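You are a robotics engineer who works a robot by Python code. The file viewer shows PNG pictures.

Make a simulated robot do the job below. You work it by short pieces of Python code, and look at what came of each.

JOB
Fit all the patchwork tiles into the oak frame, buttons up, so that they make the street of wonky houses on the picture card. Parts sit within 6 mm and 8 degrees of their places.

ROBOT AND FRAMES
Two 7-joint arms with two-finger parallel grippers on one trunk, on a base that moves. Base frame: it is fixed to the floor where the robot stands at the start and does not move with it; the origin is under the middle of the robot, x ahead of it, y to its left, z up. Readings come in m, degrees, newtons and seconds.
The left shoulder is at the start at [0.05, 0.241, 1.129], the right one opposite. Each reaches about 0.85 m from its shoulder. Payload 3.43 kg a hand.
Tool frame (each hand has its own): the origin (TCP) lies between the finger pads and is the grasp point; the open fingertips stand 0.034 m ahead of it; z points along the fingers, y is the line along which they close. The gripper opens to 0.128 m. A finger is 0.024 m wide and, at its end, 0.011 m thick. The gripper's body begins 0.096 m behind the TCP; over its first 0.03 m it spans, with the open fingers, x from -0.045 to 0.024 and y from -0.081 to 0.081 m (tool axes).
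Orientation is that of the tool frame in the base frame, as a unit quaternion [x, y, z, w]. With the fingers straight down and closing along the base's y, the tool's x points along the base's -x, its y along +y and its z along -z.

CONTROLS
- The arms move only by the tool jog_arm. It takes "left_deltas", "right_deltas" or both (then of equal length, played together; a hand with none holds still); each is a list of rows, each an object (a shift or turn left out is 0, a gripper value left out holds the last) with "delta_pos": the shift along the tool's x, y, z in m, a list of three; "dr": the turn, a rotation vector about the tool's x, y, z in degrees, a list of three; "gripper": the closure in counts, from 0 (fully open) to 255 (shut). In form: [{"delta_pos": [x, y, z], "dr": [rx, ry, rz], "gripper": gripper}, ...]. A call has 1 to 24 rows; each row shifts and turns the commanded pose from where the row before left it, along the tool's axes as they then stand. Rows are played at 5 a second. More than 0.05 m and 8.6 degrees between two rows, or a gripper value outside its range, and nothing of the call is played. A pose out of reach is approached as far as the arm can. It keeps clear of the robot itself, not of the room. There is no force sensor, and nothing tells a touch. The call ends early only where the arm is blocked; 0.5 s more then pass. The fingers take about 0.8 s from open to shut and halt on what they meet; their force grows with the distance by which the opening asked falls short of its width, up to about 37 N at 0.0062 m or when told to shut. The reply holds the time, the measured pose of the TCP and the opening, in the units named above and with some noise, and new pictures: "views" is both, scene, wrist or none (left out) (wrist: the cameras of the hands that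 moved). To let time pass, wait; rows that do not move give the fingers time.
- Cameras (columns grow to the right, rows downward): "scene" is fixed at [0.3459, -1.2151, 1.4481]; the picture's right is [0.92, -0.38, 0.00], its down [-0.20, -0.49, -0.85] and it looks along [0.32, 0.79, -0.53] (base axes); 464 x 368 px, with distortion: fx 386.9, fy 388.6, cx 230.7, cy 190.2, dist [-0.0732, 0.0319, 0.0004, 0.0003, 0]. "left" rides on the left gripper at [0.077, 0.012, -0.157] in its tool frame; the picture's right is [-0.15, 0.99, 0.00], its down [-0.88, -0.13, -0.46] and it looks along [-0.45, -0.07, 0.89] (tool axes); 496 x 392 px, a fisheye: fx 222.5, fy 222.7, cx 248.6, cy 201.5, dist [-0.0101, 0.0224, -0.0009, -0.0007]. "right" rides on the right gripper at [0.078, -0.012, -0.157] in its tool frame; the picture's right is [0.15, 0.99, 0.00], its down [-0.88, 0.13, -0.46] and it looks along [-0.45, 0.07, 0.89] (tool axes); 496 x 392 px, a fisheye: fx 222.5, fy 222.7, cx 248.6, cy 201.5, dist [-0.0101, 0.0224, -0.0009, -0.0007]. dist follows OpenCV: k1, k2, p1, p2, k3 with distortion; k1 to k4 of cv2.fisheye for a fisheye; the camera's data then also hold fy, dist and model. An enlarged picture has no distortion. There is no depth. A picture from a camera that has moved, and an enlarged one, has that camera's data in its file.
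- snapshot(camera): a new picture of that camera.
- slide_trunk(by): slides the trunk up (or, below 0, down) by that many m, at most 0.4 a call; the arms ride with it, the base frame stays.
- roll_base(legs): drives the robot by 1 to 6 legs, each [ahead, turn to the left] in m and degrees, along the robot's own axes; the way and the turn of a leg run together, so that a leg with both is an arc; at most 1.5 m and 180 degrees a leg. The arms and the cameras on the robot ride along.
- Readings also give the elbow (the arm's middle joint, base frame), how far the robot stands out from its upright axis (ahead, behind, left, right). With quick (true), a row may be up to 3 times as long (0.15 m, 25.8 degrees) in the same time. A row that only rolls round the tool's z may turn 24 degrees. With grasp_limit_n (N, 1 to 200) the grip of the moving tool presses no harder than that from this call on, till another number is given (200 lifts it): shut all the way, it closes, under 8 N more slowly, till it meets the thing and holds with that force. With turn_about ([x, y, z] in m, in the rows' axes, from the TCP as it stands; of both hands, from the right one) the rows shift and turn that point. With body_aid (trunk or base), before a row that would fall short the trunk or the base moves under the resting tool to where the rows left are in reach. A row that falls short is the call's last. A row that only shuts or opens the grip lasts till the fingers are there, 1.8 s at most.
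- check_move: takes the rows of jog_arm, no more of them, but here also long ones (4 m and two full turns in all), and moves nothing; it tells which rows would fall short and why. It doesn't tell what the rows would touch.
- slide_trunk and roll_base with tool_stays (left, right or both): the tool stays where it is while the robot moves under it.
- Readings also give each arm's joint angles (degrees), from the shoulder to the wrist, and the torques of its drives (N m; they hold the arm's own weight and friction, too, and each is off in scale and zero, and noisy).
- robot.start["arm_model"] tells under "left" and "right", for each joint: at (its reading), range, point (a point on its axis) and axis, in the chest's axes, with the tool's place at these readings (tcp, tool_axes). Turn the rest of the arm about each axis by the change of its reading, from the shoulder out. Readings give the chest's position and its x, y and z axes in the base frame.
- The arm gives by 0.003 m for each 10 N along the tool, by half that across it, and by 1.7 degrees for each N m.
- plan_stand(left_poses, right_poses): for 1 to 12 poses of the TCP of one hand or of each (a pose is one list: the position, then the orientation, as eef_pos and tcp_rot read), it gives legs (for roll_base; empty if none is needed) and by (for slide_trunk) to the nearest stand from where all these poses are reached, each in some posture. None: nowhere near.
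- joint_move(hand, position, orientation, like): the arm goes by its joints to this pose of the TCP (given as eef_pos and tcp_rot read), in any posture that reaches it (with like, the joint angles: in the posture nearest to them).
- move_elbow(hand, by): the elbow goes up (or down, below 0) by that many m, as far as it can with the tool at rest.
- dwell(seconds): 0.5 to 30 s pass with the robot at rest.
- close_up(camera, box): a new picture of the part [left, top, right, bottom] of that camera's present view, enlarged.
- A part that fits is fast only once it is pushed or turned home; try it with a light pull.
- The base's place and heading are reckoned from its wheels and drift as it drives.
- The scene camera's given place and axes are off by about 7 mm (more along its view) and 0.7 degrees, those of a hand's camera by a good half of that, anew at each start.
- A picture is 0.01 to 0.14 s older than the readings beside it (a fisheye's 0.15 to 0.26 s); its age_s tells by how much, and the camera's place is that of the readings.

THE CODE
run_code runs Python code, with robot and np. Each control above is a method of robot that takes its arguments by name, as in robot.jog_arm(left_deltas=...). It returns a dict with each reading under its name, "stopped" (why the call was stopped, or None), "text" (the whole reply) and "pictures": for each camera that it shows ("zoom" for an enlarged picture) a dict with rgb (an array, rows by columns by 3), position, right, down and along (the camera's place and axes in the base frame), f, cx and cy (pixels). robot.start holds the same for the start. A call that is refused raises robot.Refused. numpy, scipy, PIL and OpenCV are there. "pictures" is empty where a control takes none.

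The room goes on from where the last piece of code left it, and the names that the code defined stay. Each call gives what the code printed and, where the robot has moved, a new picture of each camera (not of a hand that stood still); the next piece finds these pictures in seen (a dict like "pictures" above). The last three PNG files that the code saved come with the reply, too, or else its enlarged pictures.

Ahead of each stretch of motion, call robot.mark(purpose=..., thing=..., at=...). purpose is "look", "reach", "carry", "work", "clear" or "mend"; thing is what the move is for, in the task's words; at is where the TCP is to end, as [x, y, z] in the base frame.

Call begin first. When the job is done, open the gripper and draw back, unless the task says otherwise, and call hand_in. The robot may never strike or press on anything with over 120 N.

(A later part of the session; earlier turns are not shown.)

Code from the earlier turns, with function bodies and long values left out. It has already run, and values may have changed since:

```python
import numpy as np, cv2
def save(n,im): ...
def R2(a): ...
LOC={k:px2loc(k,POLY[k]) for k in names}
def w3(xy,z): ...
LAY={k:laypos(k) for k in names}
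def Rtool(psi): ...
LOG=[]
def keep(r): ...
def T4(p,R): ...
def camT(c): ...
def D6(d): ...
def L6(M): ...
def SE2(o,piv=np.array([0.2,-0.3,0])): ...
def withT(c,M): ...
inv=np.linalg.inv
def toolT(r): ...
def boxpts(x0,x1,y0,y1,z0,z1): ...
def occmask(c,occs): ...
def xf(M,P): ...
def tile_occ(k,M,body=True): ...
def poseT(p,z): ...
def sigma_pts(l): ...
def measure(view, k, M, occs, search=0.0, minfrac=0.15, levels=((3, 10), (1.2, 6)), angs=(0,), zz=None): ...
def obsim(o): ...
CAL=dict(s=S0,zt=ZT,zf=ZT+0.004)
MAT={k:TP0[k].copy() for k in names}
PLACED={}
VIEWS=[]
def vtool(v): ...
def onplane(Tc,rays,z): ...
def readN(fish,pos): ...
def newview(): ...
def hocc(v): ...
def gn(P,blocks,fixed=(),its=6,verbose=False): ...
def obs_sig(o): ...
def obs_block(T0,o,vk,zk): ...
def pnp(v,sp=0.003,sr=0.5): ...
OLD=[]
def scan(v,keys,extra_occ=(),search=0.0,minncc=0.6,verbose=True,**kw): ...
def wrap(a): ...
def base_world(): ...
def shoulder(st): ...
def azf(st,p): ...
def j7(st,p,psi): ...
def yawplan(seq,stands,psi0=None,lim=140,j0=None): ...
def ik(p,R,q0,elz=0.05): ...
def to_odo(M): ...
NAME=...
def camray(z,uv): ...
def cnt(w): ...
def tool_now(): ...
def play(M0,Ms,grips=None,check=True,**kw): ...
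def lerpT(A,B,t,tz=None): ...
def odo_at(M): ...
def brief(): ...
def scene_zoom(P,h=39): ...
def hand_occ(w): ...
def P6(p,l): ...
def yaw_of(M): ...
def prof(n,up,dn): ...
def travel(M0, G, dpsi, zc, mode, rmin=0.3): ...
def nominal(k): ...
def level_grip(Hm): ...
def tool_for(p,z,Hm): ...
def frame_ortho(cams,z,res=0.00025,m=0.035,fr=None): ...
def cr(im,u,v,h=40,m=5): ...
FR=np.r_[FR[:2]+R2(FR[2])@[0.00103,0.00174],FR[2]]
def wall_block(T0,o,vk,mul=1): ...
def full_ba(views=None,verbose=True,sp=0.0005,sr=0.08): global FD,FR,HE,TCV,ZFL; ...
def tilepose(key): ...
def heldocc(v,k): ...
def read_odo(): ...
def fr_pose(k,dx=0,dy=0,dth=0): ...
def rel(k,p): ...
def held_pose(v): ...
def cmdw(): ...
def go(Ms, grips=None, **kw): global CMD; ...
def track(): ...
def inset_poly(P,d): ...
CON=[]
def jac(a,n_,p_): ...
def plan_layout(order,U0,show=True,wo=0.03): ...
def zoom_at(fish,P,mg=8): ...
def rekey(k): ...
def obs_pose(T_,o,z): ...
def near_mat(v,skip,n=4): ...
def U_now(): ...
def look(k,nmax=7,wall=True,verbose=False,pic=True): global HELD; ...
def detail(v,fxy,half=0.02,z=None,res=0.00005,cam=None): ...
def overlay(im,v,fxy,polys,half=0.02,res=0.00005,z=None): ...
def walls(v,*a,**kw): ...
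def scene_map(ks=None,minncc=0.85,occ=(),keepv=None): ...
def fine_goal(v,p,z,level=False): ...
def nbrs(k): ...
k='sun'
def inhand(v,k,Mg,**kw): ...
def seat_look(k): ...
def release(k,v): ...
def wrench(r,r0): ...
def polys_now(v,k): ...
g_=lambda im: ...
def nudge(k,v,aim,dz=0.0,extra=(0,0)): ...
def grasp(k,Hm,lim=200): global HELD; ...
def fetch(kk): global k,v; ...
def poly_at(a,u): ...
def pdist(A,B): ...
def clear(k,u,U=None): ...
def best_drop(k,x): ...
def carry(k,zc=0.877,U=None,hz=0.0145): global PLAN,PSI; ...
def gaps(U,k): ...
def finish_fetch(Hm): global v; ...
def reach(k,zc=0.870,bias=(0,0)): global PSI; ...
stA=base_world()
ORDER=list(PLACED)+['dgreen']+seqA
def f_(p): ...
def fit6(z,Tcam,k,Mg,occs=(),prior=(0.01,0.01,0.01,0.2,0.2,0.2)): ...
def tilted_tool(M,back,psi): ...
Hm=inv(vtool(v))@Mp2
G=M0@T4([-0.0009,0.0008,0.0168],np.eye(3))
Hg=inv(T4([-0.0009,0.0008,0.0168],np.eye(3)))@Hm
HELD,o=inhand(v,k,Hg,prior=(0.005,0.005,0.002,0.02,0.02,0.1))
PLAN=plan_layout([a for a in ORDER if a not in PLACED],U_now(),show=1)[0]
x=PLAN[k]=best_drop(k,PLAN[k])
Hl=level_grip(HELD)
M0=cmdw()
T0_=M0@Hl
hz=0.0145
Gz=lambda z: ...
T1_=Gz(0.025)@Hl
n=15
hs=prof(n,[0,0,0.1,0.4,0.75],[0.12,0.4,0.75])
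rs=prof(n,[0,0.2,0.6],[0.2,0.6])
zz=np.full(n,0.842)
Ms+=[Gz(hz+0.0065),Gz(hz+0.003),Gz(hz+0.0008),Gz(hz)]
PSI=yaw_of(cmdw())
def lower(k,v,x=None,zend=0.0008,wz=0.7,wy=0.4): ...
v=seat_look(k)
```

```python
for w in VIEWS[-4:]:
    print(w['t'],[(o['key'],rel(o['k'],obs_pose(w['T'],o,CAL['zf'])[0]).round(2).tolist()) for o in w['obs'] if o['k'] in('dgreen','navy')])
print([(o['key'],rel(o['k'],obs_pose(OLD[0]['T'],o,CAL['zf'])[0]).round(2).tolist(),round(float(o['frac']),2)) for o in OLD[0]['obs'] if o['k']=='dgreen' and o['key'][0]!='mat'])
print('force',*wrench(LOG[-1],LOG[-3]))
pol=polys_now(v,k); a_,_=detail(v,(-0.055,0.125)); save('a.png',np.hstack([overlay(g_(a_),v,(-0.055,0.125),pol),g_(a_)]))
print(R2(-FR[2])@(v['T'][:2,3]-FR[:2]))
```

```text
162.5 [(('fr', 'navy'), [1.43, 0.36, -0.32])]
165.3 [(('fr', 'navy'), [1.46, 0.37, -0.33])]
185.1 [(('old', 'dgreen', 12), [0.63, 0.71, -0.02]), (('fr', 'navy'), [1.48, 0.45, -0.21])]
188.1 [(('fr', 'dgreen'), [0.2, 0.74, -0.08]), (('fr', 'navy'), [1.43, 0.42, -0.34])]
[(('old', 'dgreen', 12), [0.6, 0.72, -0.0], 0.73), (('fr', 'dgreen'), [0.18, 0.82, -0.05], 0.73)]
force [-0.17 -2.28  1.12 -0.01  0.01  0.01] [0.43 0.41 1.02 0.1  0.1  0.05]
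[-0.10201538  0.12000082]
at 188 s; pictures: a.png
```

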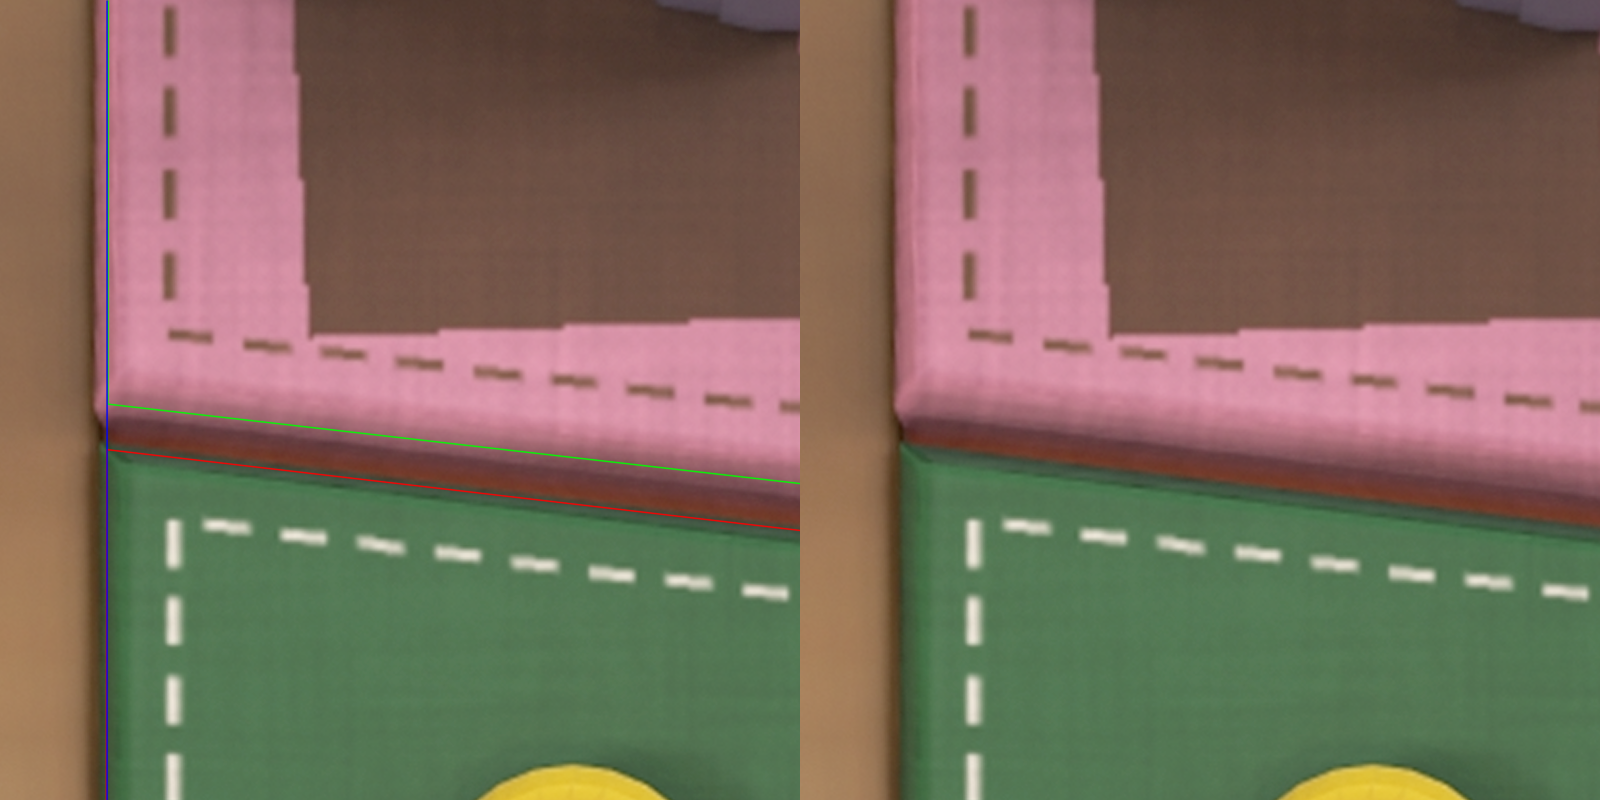

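```python
CON=[(a,b,n_,p_,g-(0.2 if b is None else 0)) for a,b,n_,p_,g in CON]
def clear(k,u,U=None):
    U=U_now() if U is None else U; A=poly_at(k,u); out={a:pdist(A,poly_at(a,U[a])) for a in U if a!=k and np.linalg.norm(LAY[a]-LAY[k])<0.12}
    out['top']=105.3-A[:,0].max();out['bottom']=105.3+A[:,0].min();out['left']=140.3-A[:,1].max();out['right']=140.3+A[:,1].min()
    return {a:round(float(g),2) for a,g in out.items() if g<5}
seqA='ywin tdoor pwin lime gstripe brown olive mint'.split()
YP={y[0]:y[1:] for y in yawplan(seqA,[stA]*8,psi0=PSI,lim=137)}
for a in seqA: print(a,np.round(YP[a]))
def reach(k,zc=0.870,bias=(0.0003,0.0015),clr=0.0019):
    global PSI
    psi=YP[k][0]; M0=cmdw()
    G=T4(np.r_[MAT[k][:2]+np.array(bias),CAL['zt']+0.034+clr],Rtool(np.radians(psi)))
    dpsi=psi-PSI; dpsi+=np.degrees(wrap(np.radians(psi-yaw_of(M0)-dpsi))); Ms=travel(M0,G,dpsi,zc,'reach')
    if len(Ms)<24: Ms=Ms[:-1]+[lerpT(Ms[-2],Ms[-1],0.75),Ms[-1]]
    robot.mark(purpose='reach',thing=NAME[k],at=odo_at(G)); go(Ms); PSI=psi; print('reach',k,len(Ms),'rows'); brief(); track()
    v=newview(); VIEWS.pop(); ob=scan(v,[('mat',k)],search=0.005,verbose=False); pnp(v); scan(v,[('mat',k)]+near_mat(v,k,2),verbose=False); pnp(v)
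    Hm=inv(vtool(v))@poseT(MAT[k],CAL['zt']); h=LOG[-1]['right_eef_pos'][2]-CAL['zt']; print('  button in tool',(Hm[:3,3]*1e3).round(1),'by reading z %.1f'%(h*1e3),[round(float(o['ncc']),2) for o in v['obs']],'torques',LOG[-1]['right_joint torques'])
    return abs(Hm[0,3])<0.004 and abs(Hm[1,3])<0.004 and 0.0340<h<0.0375 and len(ob)>0,Hm
def fetch(kk):
    global k,v
    k=kk; ok,Hm=reach(k)
    if not ok: print('NOT closing'); return False
    return finish_fetch(Hm)
def finish_fetch(Hm):
    global v
    ok,o=grasp(k,Hm)
    if not ok: print('bad grasp'); save('b.png',obsim(o)); return False
    print('  map',{a:u.round(2).tolist() for a,u in list(U_now().items())[-5:]})
    carry(k)
    if LOG[-1]['right_width']<0.01: print('LOST'); return False
    v=look(k); return True
if release(k,v): fetch('ywin')
```

```text
ywin [ -55. -170.  -59.   21.]
tdoor [-205.  -28.  133. -137.]
pwin [ -25. -204.  -53.   63.]
lime [-205.  -62.  106.  -74.]
gstripe [ -60. -156.  -16.   12.]
brown [-155. -149.   63.   -4.]
olive [-150.  -57.   63. -113.]
mint [ -55. -258.  -73.   96.]
release pdoor w 0.0296 took 1.1 torques [11.25, 1.8, 6.25, 0.72, -0.07, 0.05, 0.0]
reach ywin 13 rows
t 192.0 tcp [0.7341, -0.3667, 0.833] w 0.0296 q [81.2, 37.3, -88.0, 94.5, -97.1, 87.5, -54.0] elbow [0.6118, -0.6406, 1.0864] chest z 1.1253
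  read-cmd [ 0.04 -1.12 -0.82] [-0.15  0.15  0.01]
  button in tool [-0.6  0.6 36.1] by reading z 35.1 [0.96, 0.98, 0.99] torques [14.01, 0.01, 6.31, 0.56, -0.06, 0.05, 0.03]
  width 0.0121 took 0.8
in hand ywin ncc 0.97 frac 0.45 pos [-0.47  0.18 35.44] tilt [ 0.34 -0.15] moved [ 0.68 -0.33  0.21] [0.19 0.83 0.31] sd [0.01 0.01 0.04] [0.09 0.04 0.02]
  scene pdoor ncc 0.98 change [-0.84 -0.12  0.17] shape 0.04 MOVED
  map {'purple': [1.81, -0.47, -0.04], 'twin': [1.11, -0.8, -0.04], 'ydoor': [1.76, 0.93, -0.18], 'dgreen': [0.2, 0.77, -0.07], 'pdoor': [0.66, 0.55, 0.11]}
  ywin     [ 1.39  0.49 -0.23 -1.36  0.69] final 0.46 drop 0.85
  drop [-1.59  1.84] {'cloud': 2.03, 'navy': 2.21, 'red': 2.65, 'ydoor': 2.04} final {'cloud': 0.57, 'navy': 1.89, 'red': 0.79, 'ydoor': 0.46}
carry ywin 21 rows
t 197.7 tcp [0.7525, -0.6347, 0.8525] w 0.0121 q [77.6, 73.0, -81.8, 95.5, -93.9, 86.7, 26.0] elbow [0.4976, -0.7912, 1.1093] chest z 1.1291
  read-cmd [-0.56 -2.01  0.27] [-0.03 -0.03  0.11]
in hand ywin ncc 0.97 frac 0.45 pos [-0.46  0.16 35.42] tilt [ 0.34 -0.05] moved [ 0.2  -0.35  0.42] [ 0.1   0.   -0.07] sd [0.02 0.01 0.04] [0.09 0.04 0.02]
  refs [('red', 0.03), ('ydoor', 0.03), ('cloud', 0.03), ('navy', 0.03), ('pdoor', 0.02), ('bstripe', 0.03), ('white', 0.02)] walls 1
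  tile at [-0.87  1.39 -0.24] z 15.65 gaps {'cloud': 2.55, 'navy': 3.03, 'red': 3.17, 'ydoor': 1.01} torques [10.58, 2.67, 6.38, 0.32, 0.0, 0.05, -0.02]
at 198 s; pictures: scene, right, a.png
```

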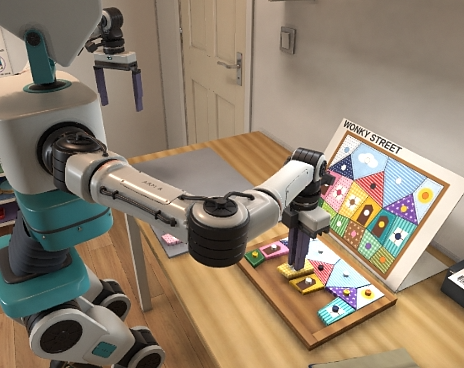

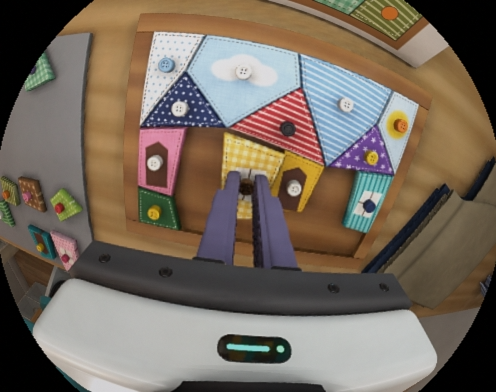

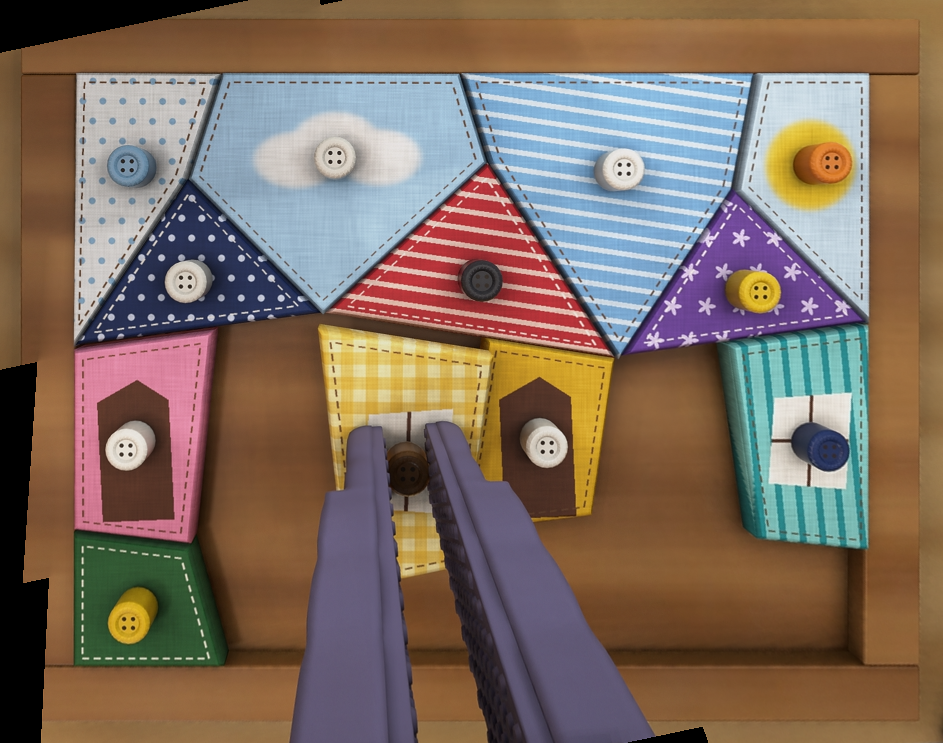

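```python
def lower(k,v,x=None,zend=0.0008,wz=0.7,wy=0.4):
    x=(PLAN[k] if x is None else x).copy(); M0=cmdw(); q,zq=held_pose(v); zc=(M0@HELD)[2,3]
    ty=np.degrees(wrap(np.radians(yaw_of(vtool(v))-yaw_of(M0)))); aim=x[:3].copy(); x[2]+=wy*ty
    e1=vtool(v)[:3,3]-M0[:3,3]; u=rel(k,q); dr=x[:2]+x[3:]; c=dr-u[:2]; dr=dr-c*min(0.25,0.3/max(np.linalg.norm(c),1e-6))
    fin=x[:2] if np.linalg.norm(x[3:])>0.3 else dr; L=np.linalg.norm(fin-dr)
    D=lambda z:fine_goal(v,fr_pose(k,*dr,x[2]),CAL['zf']+z+(zq-zc)*(1-wz)); Fz=lambda z:fine_goal(v,fr_pose(k,*fin,x[2]),CAL['zf']+z+(zq-zc)*(1-wz))
    h=zq-CAL['zf']; Ms=[lerpT(M0,D(max(h-0.0008,0.0125)),0.65,1),D(max(h-0.0022,0.012)),D(0.0113),D(0.0098),D(0.0083),D(0.0067),D(0.005)]
    ts=(0.2,0.5,0.8,0.96) if L>3.5 else (0.35,0.75,0.97) if L>1 else (0.5,1)
    for t,z in zip(ts,np.linspace(0.0038,0.0022,len(ts))): Ms.append(lerpT(D(z),Fz(z),t))
    Ms+=[Fz(zend+0.0005),Fz(zend)]
    go(Ms); keep(robot.dwell(seconds=0.5)); print('lower',k,'aim',np.round(aim,2),'corr',c.round(2),'slide',-x[3:].round(2),'hover err',(e1*1e3).round(2),round(ty,2)); track()
PLAN[k]=np.array([1.3,0.0,-0.2,-1.9,2.3]); print(clear(k,PLAN[k][:3]),clear(k,PLAN[k][:3]+np.r_[PLAN[k][3:],0])); lower(k,v); v=seat_look(k)
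```

```text
{'cloud': 0.97, 'navy': 2.36, 'red': 0.82, 'ydoor': -0.02} {'cloud': 2.45, 'navy': 2.62, 'red': 3.06, 'ydoor': 1.98}
lower ywin aim [ 1.3  0.  -0.2] corr [0.27 0.91] slide [ 1.9 -2.3] hover err [-0.63 -0.89  1.09] 0.06
  read-cmd [-0.47 -1.06  0.79] [-0.06  0.02 -0.04]
  scene: no match navy None
  scene ydoor ncc 0.98 change [-0.22 -0.78 -0.08] shape 0.03 MOVED
in hand ywin ncc 0.97 frac 0.45 pos [-0.44  0.19 35.17] tilt [ 0.37 -0.08] moved [0.19 0.   0.65] [-0.02  0.02 -0.01] sd [0.01 0.01 0.04] [0.09 0.04 0.02]
  refs [('red', 0.03), ('ydoor', 0.02), ('cloud', 0.03), ('navy', 0.0), ('pdoor', 0.03), ('bstripe', 0.02), ('white', 0.0)] walls 1
  tile at [ 1.43  0.28 -0.28] z 0.76 gaps {'cloud': 0.7, 'navy': 2.1, 'red': 0.69, 'ydoor': 1.15} torques [10.49, 2.5, 6.49, 0.39, 0.02, 0.03, -0.04]
  seat err [-0.54 -0.63  0.48] -0.04
at 201 s; pictures: scene, right, a.png
```

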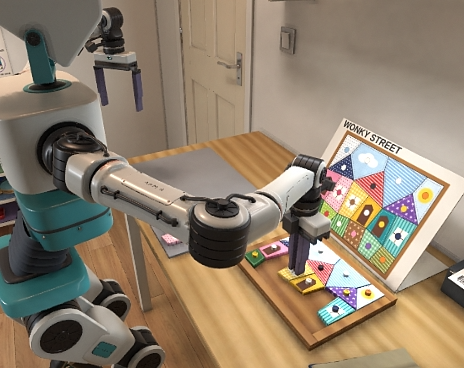

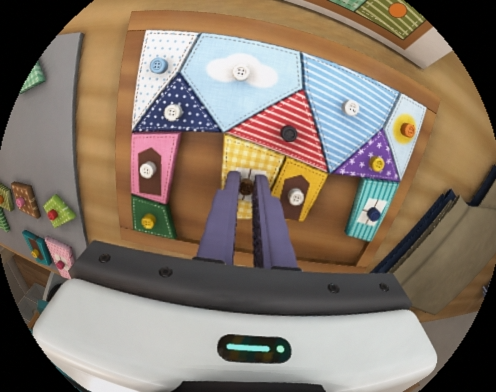

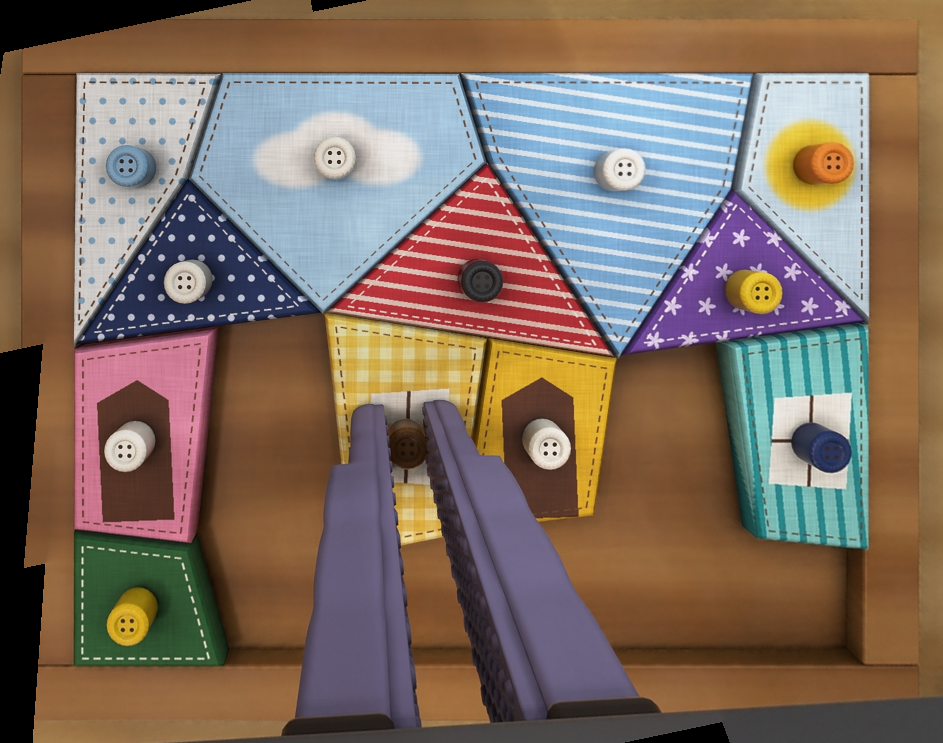

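```python
if release(k,v): fetch('tdoor')
```

```text
release ywin w 0.0304 took 0.8 torques [10.38, 2.58, 6.38, 0.44, -0.02, 0.01, -0.04]
reach tdoor 16 rows
t 205.2 tcp [0.5264, -0.3175, 0.8356] w 0.0304 q [76.8, 29.6, -90.0, 128.8, -102.7, 92.1, 137.8] elbow [0.6218, -0.6051, 1.0626] chest z 1.1289
  read-cmd [-1.48 -0.2   1.81] [-0.16  0.26 -0.12]
  button in tool [ 1.8 -0.6 38. ] by reading z 37.7 [0.98, 0.99, 0.98] torques [10.93, 0.64, 5.14, 1.38, -0.04, 0.0, -0.04]
NOT closing
at 205 s; pictures: scene, right, 1275_zoom.png, 1276_zoom.png, 1277_zoom.png
```

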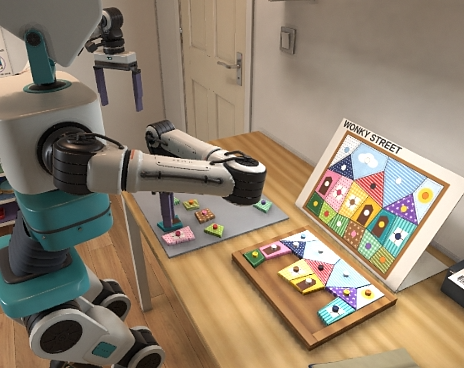

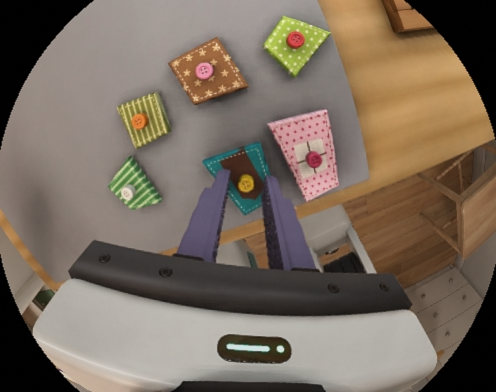

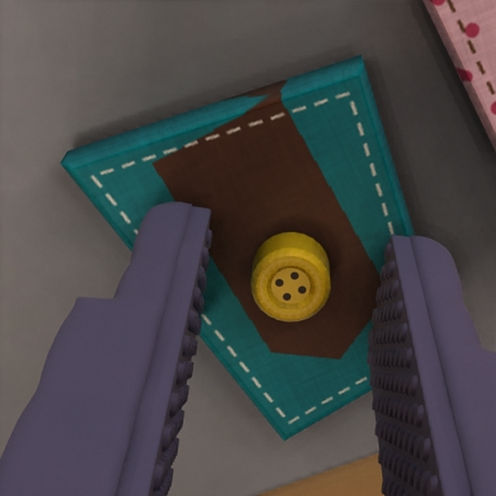

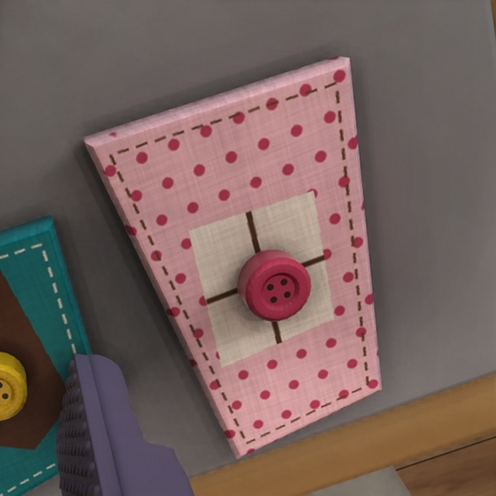

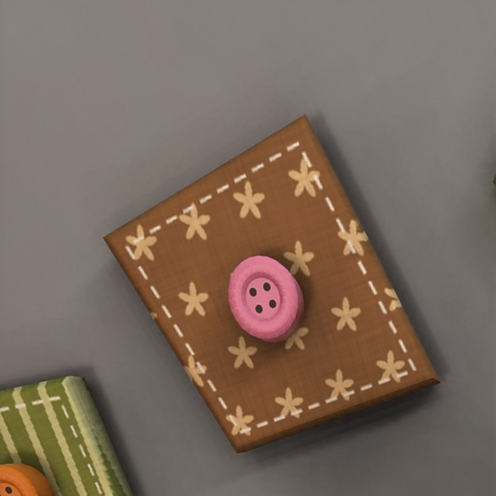

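```python
def fetch(kk):
    global k,v
    k=kk; ok,Hm=reach(k); h=LOG[-1]['right_eef_pos'][2]-CAL['zt']
    if not ok and not(abs(Hm[0,3])<0.004 and abs(Hm[1,3])<0.004 and 0.034<h<0.040): print('NOT closing'); return False
    if h>0.0369: deepen(h)
    return finish_fetch(Hm)
def deepen(h):
    G=cmdw().copy(); G[2,3]-=(h-0.036); go([G]); track()
deepen(0.0377); finish_fetch(None)
```

```text
read-cmd [-0.78 -1.2   1.41] [-0.06  0.4  -0.09]
  width 0.0125 took 0.8
in hand tdoor ncc 0.98 frac 0.42 pos [ 1.04 -0.17 35.43] tilt [ 0.21 -0.17] moved [-0.15  0.14 -0.06] [ 0.11 -0.28  0.19] sd [0.01 0.01 0.04] [0.06 0.03 0.01]
  scene ydoor ncc 0.98 change [-0.11 -0.06  0.01] shape 0.04 MOVED
  scene ywin ncc 0.97 change [-0.04  0.1   0.08] shape 0.05 
  map {'twin': [1.13, -0.79, -0.04], 'ydoor': [1.47, 0.05, -0.22], 'dgreen': [0.19, 0.76, -0.07], 'pdoor': [0.63, 0.49, 0.09], 'ywin': [1.39, 0.38, -0.2]}
  tdoor    [ 1.18  0.28 -0.28 -1.88 -0.62] final 0.58 drop 1.58
  drop [-4.59 -0.58] {'twin': 2.0, 'ydoor': 2.01} final {'bstripe': 0.64, 'red': 1.84, 'purple': 1.5, 'twin': 1.92, 'ydoor': 0.77}
carry tdoor 28 rows
t 213.2 tcp [0.7578, -0.7314, 0.8543] w 0.0125 q [80.0, 79.1, -85.1, 84.9, -91.7, 85.3, -131.7] elbow [0.4682, -0.808, 1.1154] chest z 1.1289
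  read-cmd [-0.96 -1.45  2.11] [-0.24  0.31 -0.23]
in hand tdoor ncc 0.98 frac 0.42 pos [ 1.07 -0.17 35.44] tilt [ 0.23 -0.12] moved [-0.14  0.14  0.39] [-0.05  0.01 -0.04] sd [0.01 0.01 0.04] [0.06 0.03 0.01]
  refs [('ydoor', 0.05), ('twin', 0.02), ('ywin', 0.01), ('purple', 0.11), ('red', 0.01), ('bstripe', 0.05), ('cloud', 0.03)] walls 0
  tile at [-4.37 -1.09 -0.51] z 15.86 gaps {'twin': 1.24, 'ydoor': 2.9} torques [9.49, 1.89, 6.32, 0.14, 0.01, 0.07, -0.06]
at 213 s; pictures: scene, right, a.png
```

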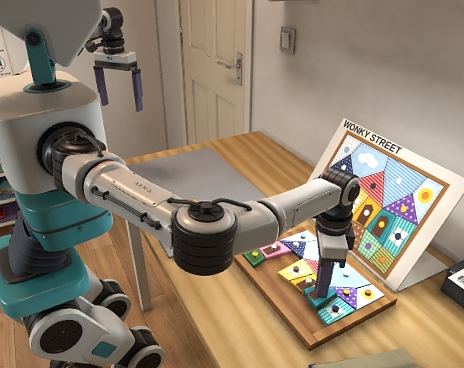

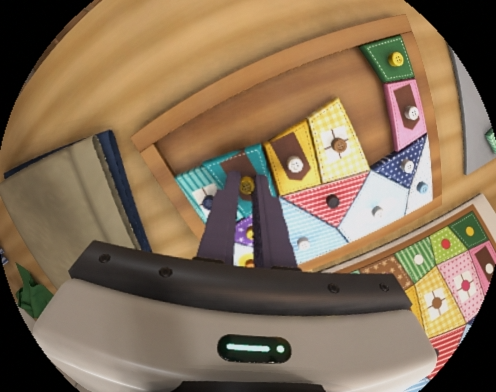

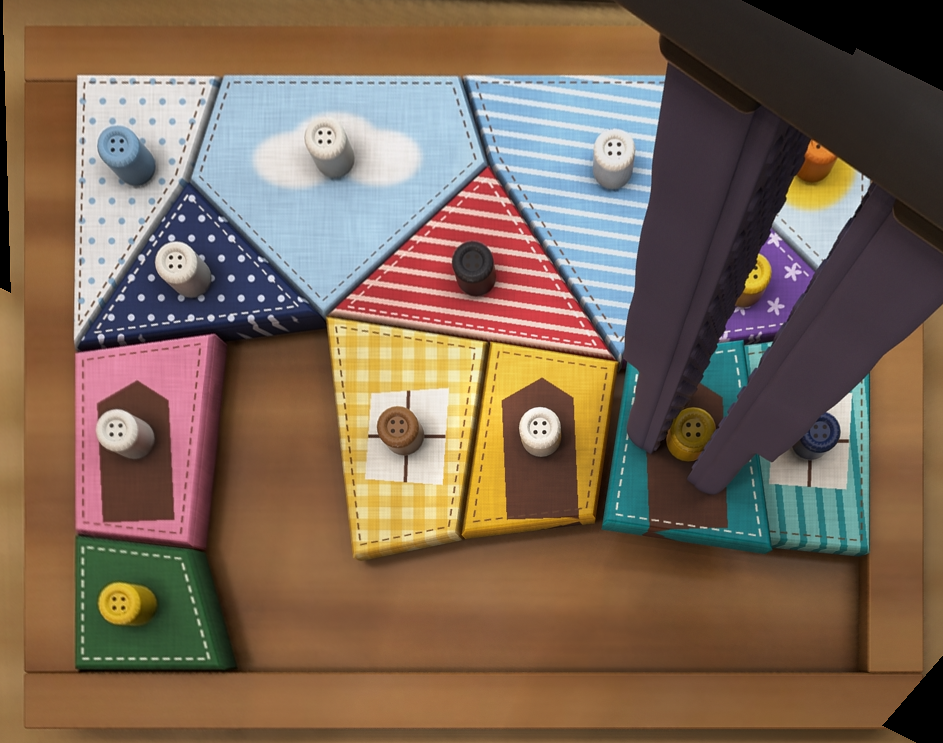

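```python
import inspect
U=U_now()
for x in [np.array([1.18,0.1,-0.28,-5.5,-0.7]), PLAN['tdoor']]:
    print(x, 'drop',clear(k,x[:3]+np.r_[x[3:],0],U),'final',clear(k,x[:3],U))
print({a:u.round(2).tolist() for a,u in U.items()})
v0=v
from PIL import Image
f=withT(v['fish'],v['T']); 
save('b.png', seen['right']['rgb'] if 'right' in seen else np.zeros((10,10,3),np.uint8))
```

```text
[ 1.18  0.1  -0.28 -5.5  -0.7 ] drop {'twin': 1.84, 'ydoor': 2.51} final {'bstripe': 0.75, 'red': 1.99, 'purple': 1.52, 'twin': 1.75, 'ydoor': 1.02}
[ 1.18345489  0.2769815  -0.27746198 -4.59       -0.58      ] drop {'twin': 2.01, 'ydoor': 2.08} final {'bstripe': 0.63, 'red': 1.83, 'purple': 1.5, 'twin': 1.93, 'ydoor': 0.84}
{'white': [0.44, 0.21, -0.3], 'cloud': [0.47, 0.15, -0.18], 'bstripe': [0.47, -0.06, -0.09], 'sun': [0.46, -0.97, -0.06], 'navy': [1.43, 0.39, -0.32], 'red': [1.14, 0.21, -0.16], 'purple': [1.82, -0.46, -0.03], 'twin': [1.13, -0.79, -0.04], 'ydoor': [1.59, 0.1, -0.25], 'dgreen': [0.2, 0.76, -0.07], 'pdoor': [0.63, 0.49, 0.09], 'ywin': [1.38, 0.39, -0.23]}
at 213 s; pictures: b.png
```

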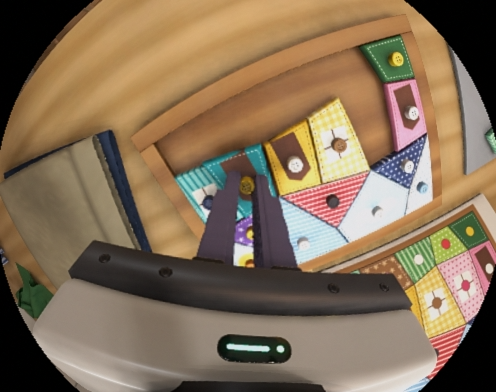

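```python
PLAN[k]=np.array([1.1,0.12,-0.28,-5.5,-0.85])
lower(k,v); v=seat_look(k)
```

```text
lower tdoor aim [ 1.1   0.12 -0.28] corr [-0.03  0.36] slide [5.5  0.85] hover err [-0.74 -0.89  1.37] -0.2
  read-cmd [-0.37 -0.02  0.46] [-0.22  0.29  0.26]
  scene: no match bstripe None
  scene: no match red None
in hand tdoor ncc 0.98 frac 0.42 pos [ 1.06 -0.14 35.47] tilt [ 0.23 -0.12] moved [-0.12  0.1   0.37] [ 0.   -0.   -0.01] sd [0.01 0.01 0.04] [0.06 0.03 0.01]
  refs [('ydoor', 0.02), ('twin', 0.06), ('ywin', 0.03), ('purple', 0.07), ('red', 0.05), ('bstripe', 0.05), ('cloud', 0.04)] walls 0
  tile at [ 1.4  -0.23 -0.02] z 0.56 gaps {'bstripe': 0.82, 'red': 2.13, 'purple': 1.41, 'twin': 1.5, 'ydoor': 1.25} torques [9.69, 2.58, 6.23, 0.06, 0.02, 0.06, -0.04]
  seat err [-0.42 -1.06  0.75] 0.17
at 217 s; pictures: scene, right, a.png
```

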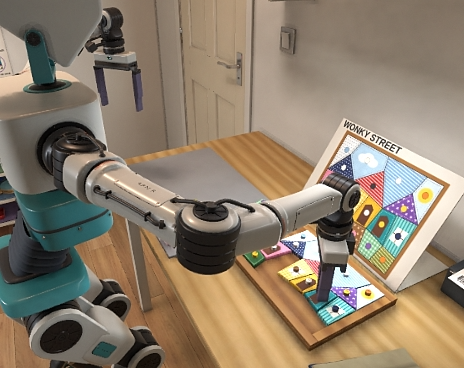

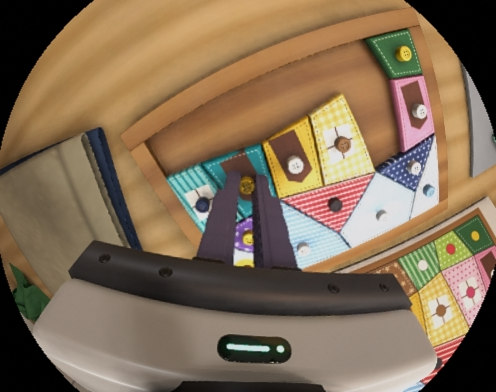

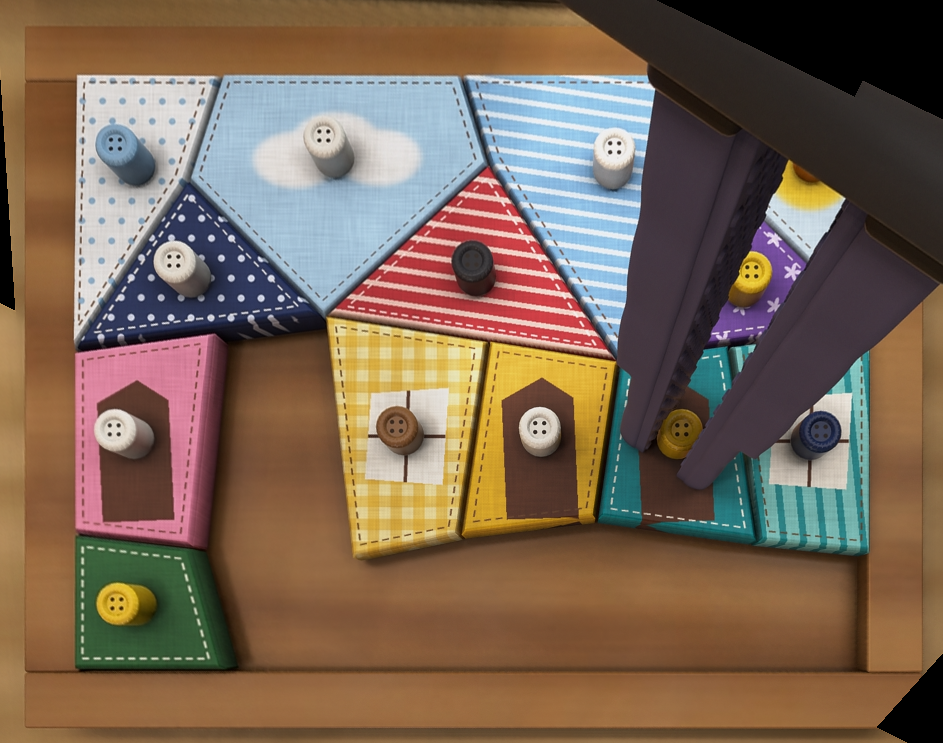

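```python
if release(k,v): fetch('pwin')
```

```text
release tdoor w 0.0303 took 0.8 torques [9.61, 2.59, 6.2, 0.0, 0.01, 0.06, -0.03]
reach pwin 16 rows
t 221.0 tcp [0.5321, -0.3832, 0.833] w 0.0303 q [78.4, 44.0, -91.7, 137.1, -102.7, 89.6, -47.9] elbow [0.5967, -0.6783, 1.0759] chest z 1.1244
  read-cmd [-0.4  -0.87 -0.79] [-0.08  0.16 -0.06]
  button in tool [-1.6  0.1 37.8] by reading z 35.1 [0.98, 0.75, 0.99] torques [9.87, 1.05, 4.79, 1.62, -0.02, -0.01, -0.08]
  width 0.0127 took 0.8
in hand pwin ncc 0.98 frac 0.37 pos [-0.71  0.16 35.78] tilt [ 0.1  -0.34] moved [-0.02 -0.41  0.12] [-0.2   0.11  0.12] sd [0.01 0.01 0.05] [0.07 0.03 0.01]
  scene tdoor ncc 0.98 change [-0.11 -0.08 -0.03] shape 0.04 
  map {'ydoor': [1.6, 0.12, -0.25], 'dgreen': [0.2, 0.76, -0.07], 'pdoor': [0.63, 0.49, 0.09], 'ywin': [1.42, 0.41, -0.24], 'tdoor': [1.29, -0.31, -0.05]}
  pwin     [ 1.32  0.57 -0.03 -2.33 -0.24] final 0.77 drop 1.06
  drop [-2.59 -0.25] {'cloud': 3.04, 'navy': 3.46, 'red': 3.8, 'dgreen': 1.15, 'pdoor': 1.3, 'ywin': 1.08} final {'cloud': 0.77, 'navy': 0.86, 'red': 2.03, 'dgreen': 2.34, 'pdoor': 0.77, 'ywin': 1.03}
carry pwin 28 rows
t 228.7 tcp [0.7471, -0.5906, 0.8528] w 0.0127 q [79.4, 69.0, -83.7, 99.0, -94.5, 87.2, 67.5] elbow [0.5158, -0.7777, 1.1077] chest z 1.1271
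  read-cmd [-0.38 -2.26  0.25] [-0.28  0.04  0.21]
in hand pwin ncc 0.98 frac 0.37 pos [-0.71  0.15 35.77] tilt [ 0.08 -0.33] moved [-0.03 -0.39  0.4 ] [ 0.   -0.02  0.04] sd [0.01 0.01 0.05] [0.07 0.03 0.01]
  refs [('ywin', 0.06), ('navy', 0.02), ('red', 0.01), ('cloud', 0.0), ('pdoor', 0.03), ('ydoor', 0.03), ('white', 0.01)] walls 0
  tile at [-1.59 -1.83  0.26] z 14.66 gaps {'cloud': 3.43, 'navy': 3.95, 'red': 3.59, 'dgreen': 3.27, 'pdoor': 3.46, 'ywin': -1.22} torques [11.15, 2.1, 6.39, 0.31, -0.03, 0.03, -0.03]
at 229 s; pictures: scene, right, a.png
```

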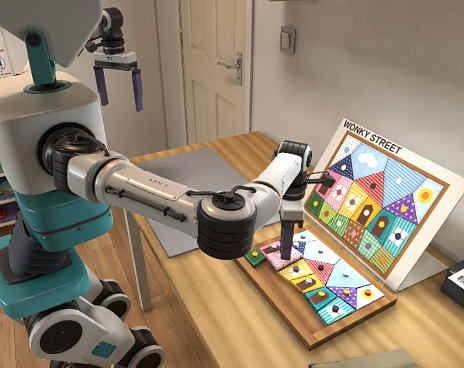

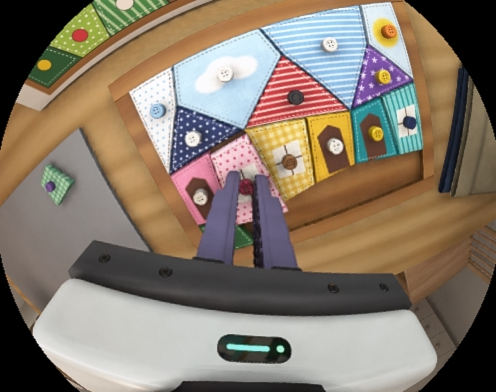

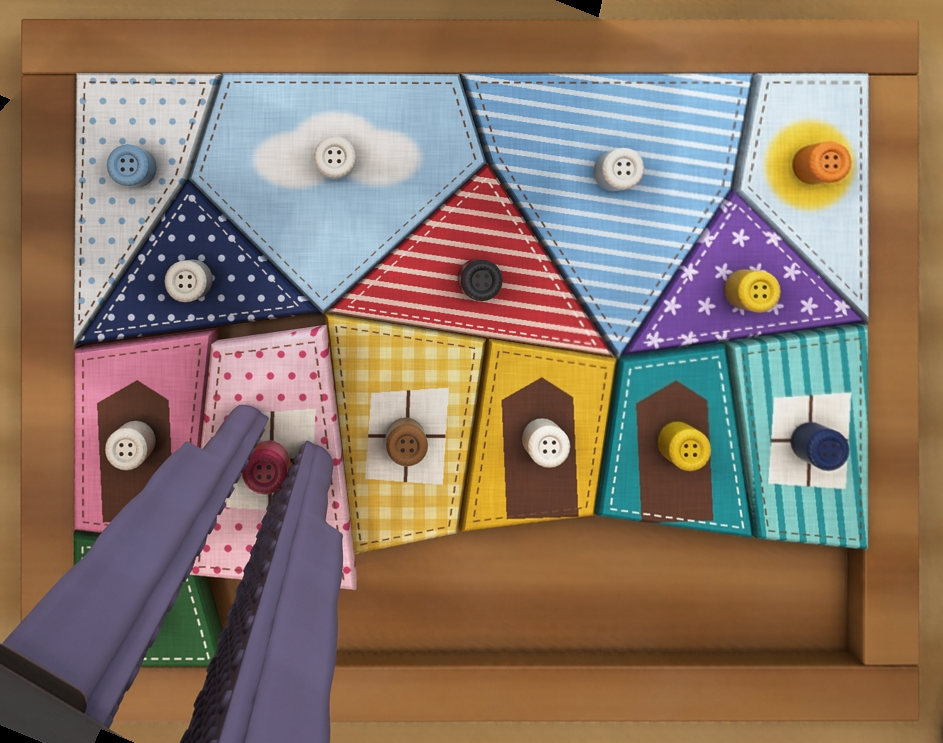

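```python
def trim(k,v,aim,z,gain=0.8):
    M0=cmdw(); q,zq=held_pose(v); u=rel(k,q); a=u+(np.array(aim)-u)*gain
    G=fine_goal(v,fr_pose(k,*a),CAL['zf']+z)
    go([lerpT(M0,G,0.4,0.8),lerpT(M0,G,0.8,1),lerpT(M0,G,0.96,1),G]); keep(robot.dwell(seconds=0.5)); track(); return look(k)
x=PLAN[k]; print(x)
v=trim(k,v,[x[0]+x[3],x[1]+x[4],x[2]],0.0118,0.8)
```

```text
[ 1.32168524  0.56738103 -0.02797804 -2.59       -0.25      ]
  read-cmd [-0.56 -2.49  0.42] [-0.31 -0.05  0.45]
in hand pwin ncc 0.98 frac 0.37 pos [-0.71  0.13 35.76] tilt [ 0.07 -0.33] moved [ 0.16 -0.05  0.42] [-0.   -0.01 -0.  ] sd [0.01 0.01 0.05] [0.07 0.03 0.01]
  refs [('ywin', 0.06), ('navy', 0.06), ('red', 0.01), ('pdoor', 0.01), ('cloud', 0.02), ('ydoor', 0.03), ('white', 0.02)] walls 0
  tile at [-1.98 -0.36  0.25] z 12.00 gaps {'cloud': 3.64, 'navy': 4.13, 'red': 4.23, 'dgreen': 1.75, 'pdoor': 2.04, 'ywin': 0.29} torques [11.11, 2.04, 6.33, 0.37, -0.03, 0.02, -0.03]
at 230 s; pictures: scene, a.png
```

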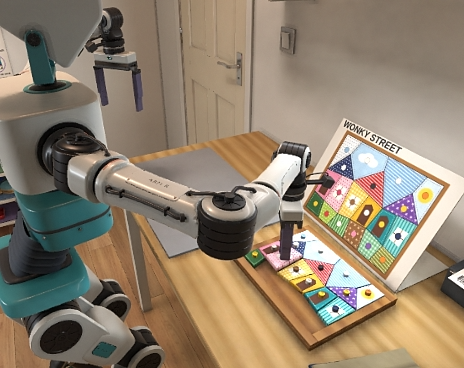

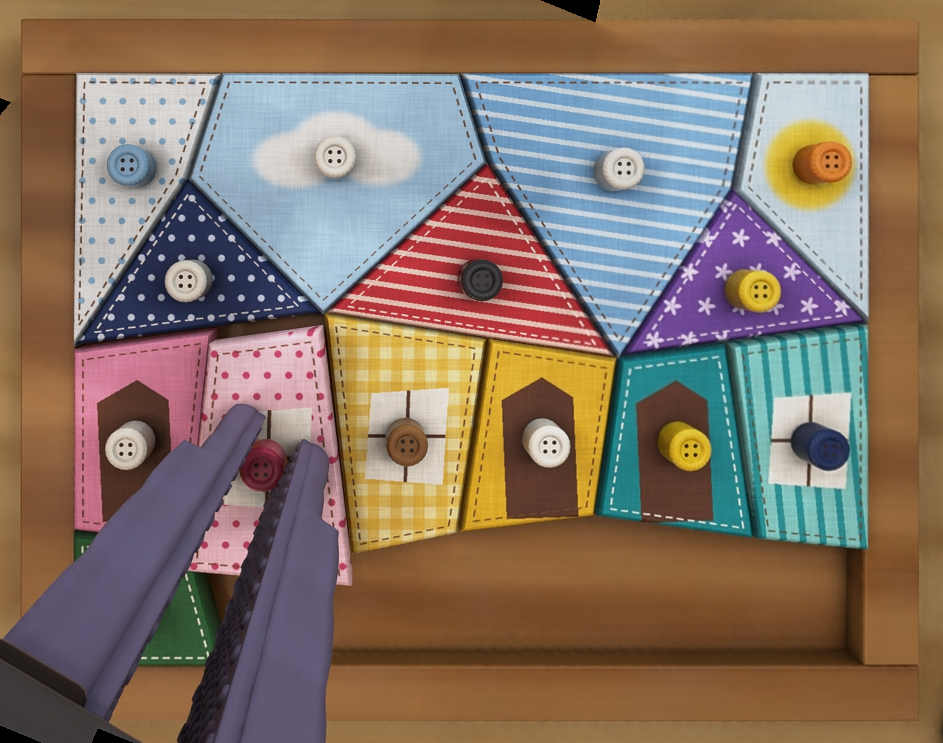

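```python
def insert(k,v,aim,zs):
    M0=cmdw(); Gs=[fine_goal(v,fr_pose(k,*aim),CAL['zf']+z) for z in zs]
    go(Gs); keep(robot.dwell(seconds=0.5)); track(); return look(k)
v=insert(k,v,[-1.6,0.25,0.05],[0.0116,0.011,0.0102,0.0092,0.008,0.0066,0.0055])
```

```text
read-cmd [-1.48 -1.92 -0.19] [-0.35  0.01  0.19]
in hand pwin ncc 0.98 frac 0.37 pos [-0.71  0.12 35.75] tilt [ 0.06 -0.34] moved [ 0.15 -0.06  0.41] [-0.01 -0.01 -0.01] sd [0.01 0.01 0.05] [0.08 0.03 0.01]
  refs [('ywin', 0.02), ('navy', 0.03), ('red', 0.02), ('pdoor', 0.01), ('cloud', 0.02), ('ydoor', 0.01), ('white', 0.03)] walls 0
  tile at [-1.54  1.16 -0.26] z 5.38 gaps {'cloud': 3.53, 'navy': 3.69, 'red': 4.42, 'dgreen': 0.15, 'pdoor': 0.35, 'ywin': 2.09} torques [11.21, 1.79, 6.54, 0.39, 0.0, 0.04, -0.04]
at 232 s; pictures: scene, right, a.png
```

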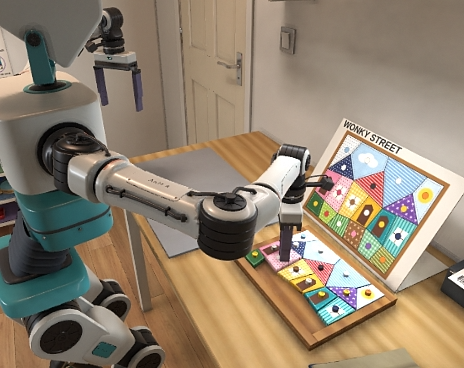

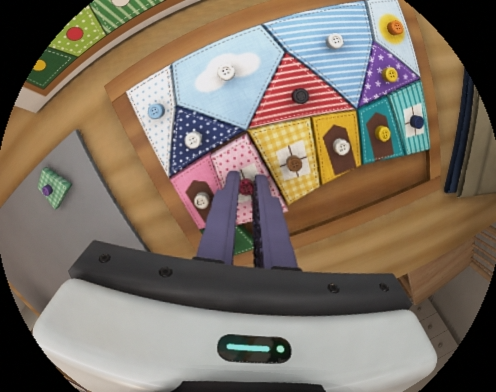

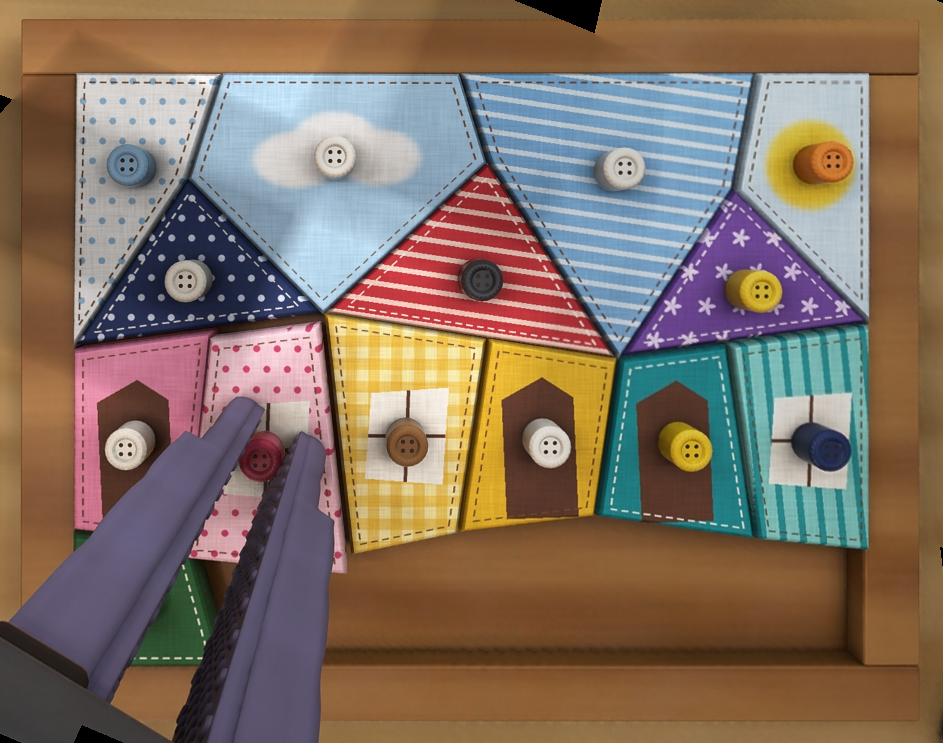

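```python
def finish_seat(k,v,aim,zend=0.0008):
    q,zq=held_pose(v); M0=cmdw(); h=zq-CAL['zf']; F=lambda z:fine_goal(v,fr_pose(k,*aim),CAL['zf']+z)
    L=np.linalg.norm(rel(k,q)[:2]-np.array(aim[:2])); Ms=[]
    ts=(0.2,0.5,0.8,0.96) if L>3.5 else (0.35,0.75,0.97) if L>1 else (0.5,1)
    for t,z in zip(ts,np.linspace(h-0.001,0.0022,len(ts))): Ms.append(lerpT(fine_goal(v,q,CAL['zf']+z),F(z),t))
    go(Ms+[F(zend+0.0005),F(zend)]); keep(robot.dwell(seconds=0.5)); track(); return seat_look(k)
v=finish_seat(k,v,[1.3,0.55,-0.1])
```

```text
read-cmd [-0.67 -0.82  0.4 ] [-0.32 -0.01  0.09]
  scene pdoor ncc 0.98 change [ 0.15  0.2  -0.14] shape 0.03 MOVED
in hand pwin ncc 0.98 frac 0.37 pos [-0.71  0.09 35.74] tilt [ 0.07 -0.32] moved [ 0.17 -0.05  0.41] [ 0.02 -0.   -0.01] sd [0.01 0.01 0.05] [0.07 0.03 0.01]
  refs [('ywin', 0.04), ('navy', 0.03), ('red', 0.01), ('cloud', 0.02), ('pdoor', 0.03), ('white', 0.01), ('ydoor', 0.03)] walls 0
  tile at [ 0.89  1.   -0.25] z 0.97 gaps {'cloud': 1.31, 'navy': 1.32, 'red': 2.51, 'dgreen': 1.81, 'pdoor': 0.53, 'ywin': 1.68} torques [11.11, 1.99, 6.41, 0.62, -0.02, 0.05, -0.04]
  seat err [-1.17 -0.87  0.37] 0.02
at 234 s; pictures: scene, right, a.png
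```

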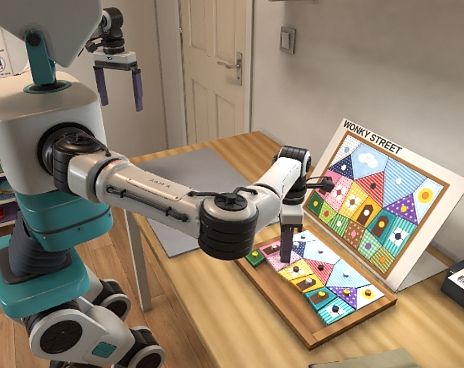

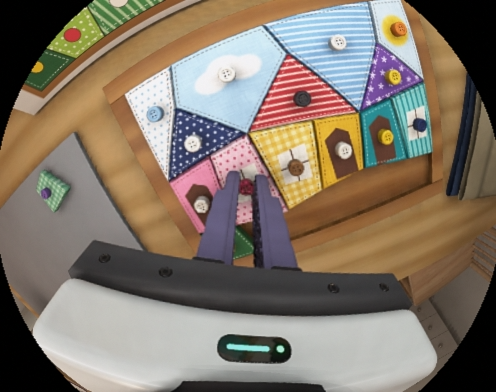

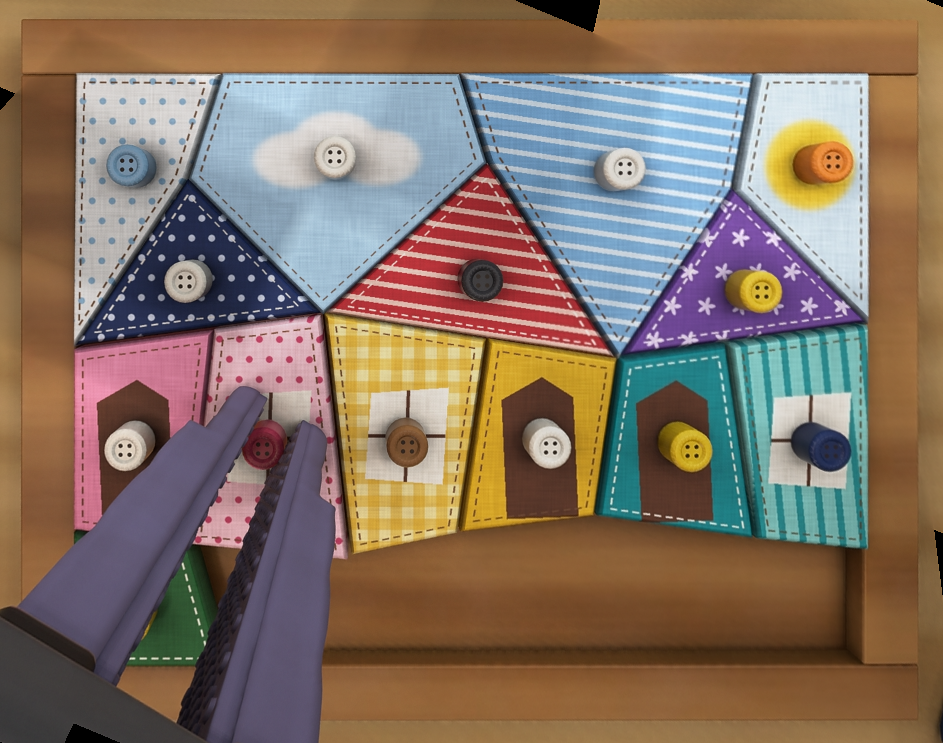

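```python
rest=[a for a in ORDER if a not in PLACED and a!=k]; print(rest)
for u in ([0.89,1.0,-0.25],[1.6,0.8,-0.2]):
    print(u); r=plan_layout(rest,{**U_now(),k:np.array(u)}); print(r[1],r[2])
```

```text
['lime', 'gstripe', 'brown', 'olive', 'mint']
[0.89, 1.0, -0.25]
  lime     [ 0.84  1.05 -0.1  -0.32 -0.59] final 0.90 drop 1.16
  gstripe  [ 0.43  1.05  0.09  0.35 -0.76] final 1.05 drop 1.47
  brown    [ 0.42  0.97 -0.18  0.42 -1.24] final 0.93 drop 1.54
  olive    [ 0.28 -0.1  -0.4   0.35  0.36] final 0.66 drop 0.91
  mint     [ 0.73  0.3  -0.29  0.08  0.03] final 1.38 drop 1.35
5.082578515386309 0.9108309392480973
[1.6, 0.8, -0.2]
  lime     [ 1.38  1.03 -0.06 -0.48 -0.54] final 0.88 drop 1.16
  gstripe  [ 0.47  1.1   0.06  0.32 -0.76] final 1.13 drop 1.51
  brown    [ 0.41  0.98 -0.18  0.42 -1.24] final 0.92 drop 1.54
  olive    [ 0.28 -0.1  -0.4   0.35  0.36] final 0.66 drop 0.91
  mint     [ 0.73  0.3  -0.3   0.08  0.03] final 1.38 drop 1.34
4.47328150121908 0.910947226521869
at 234 s; pictures: none, as the robot has not moved
```

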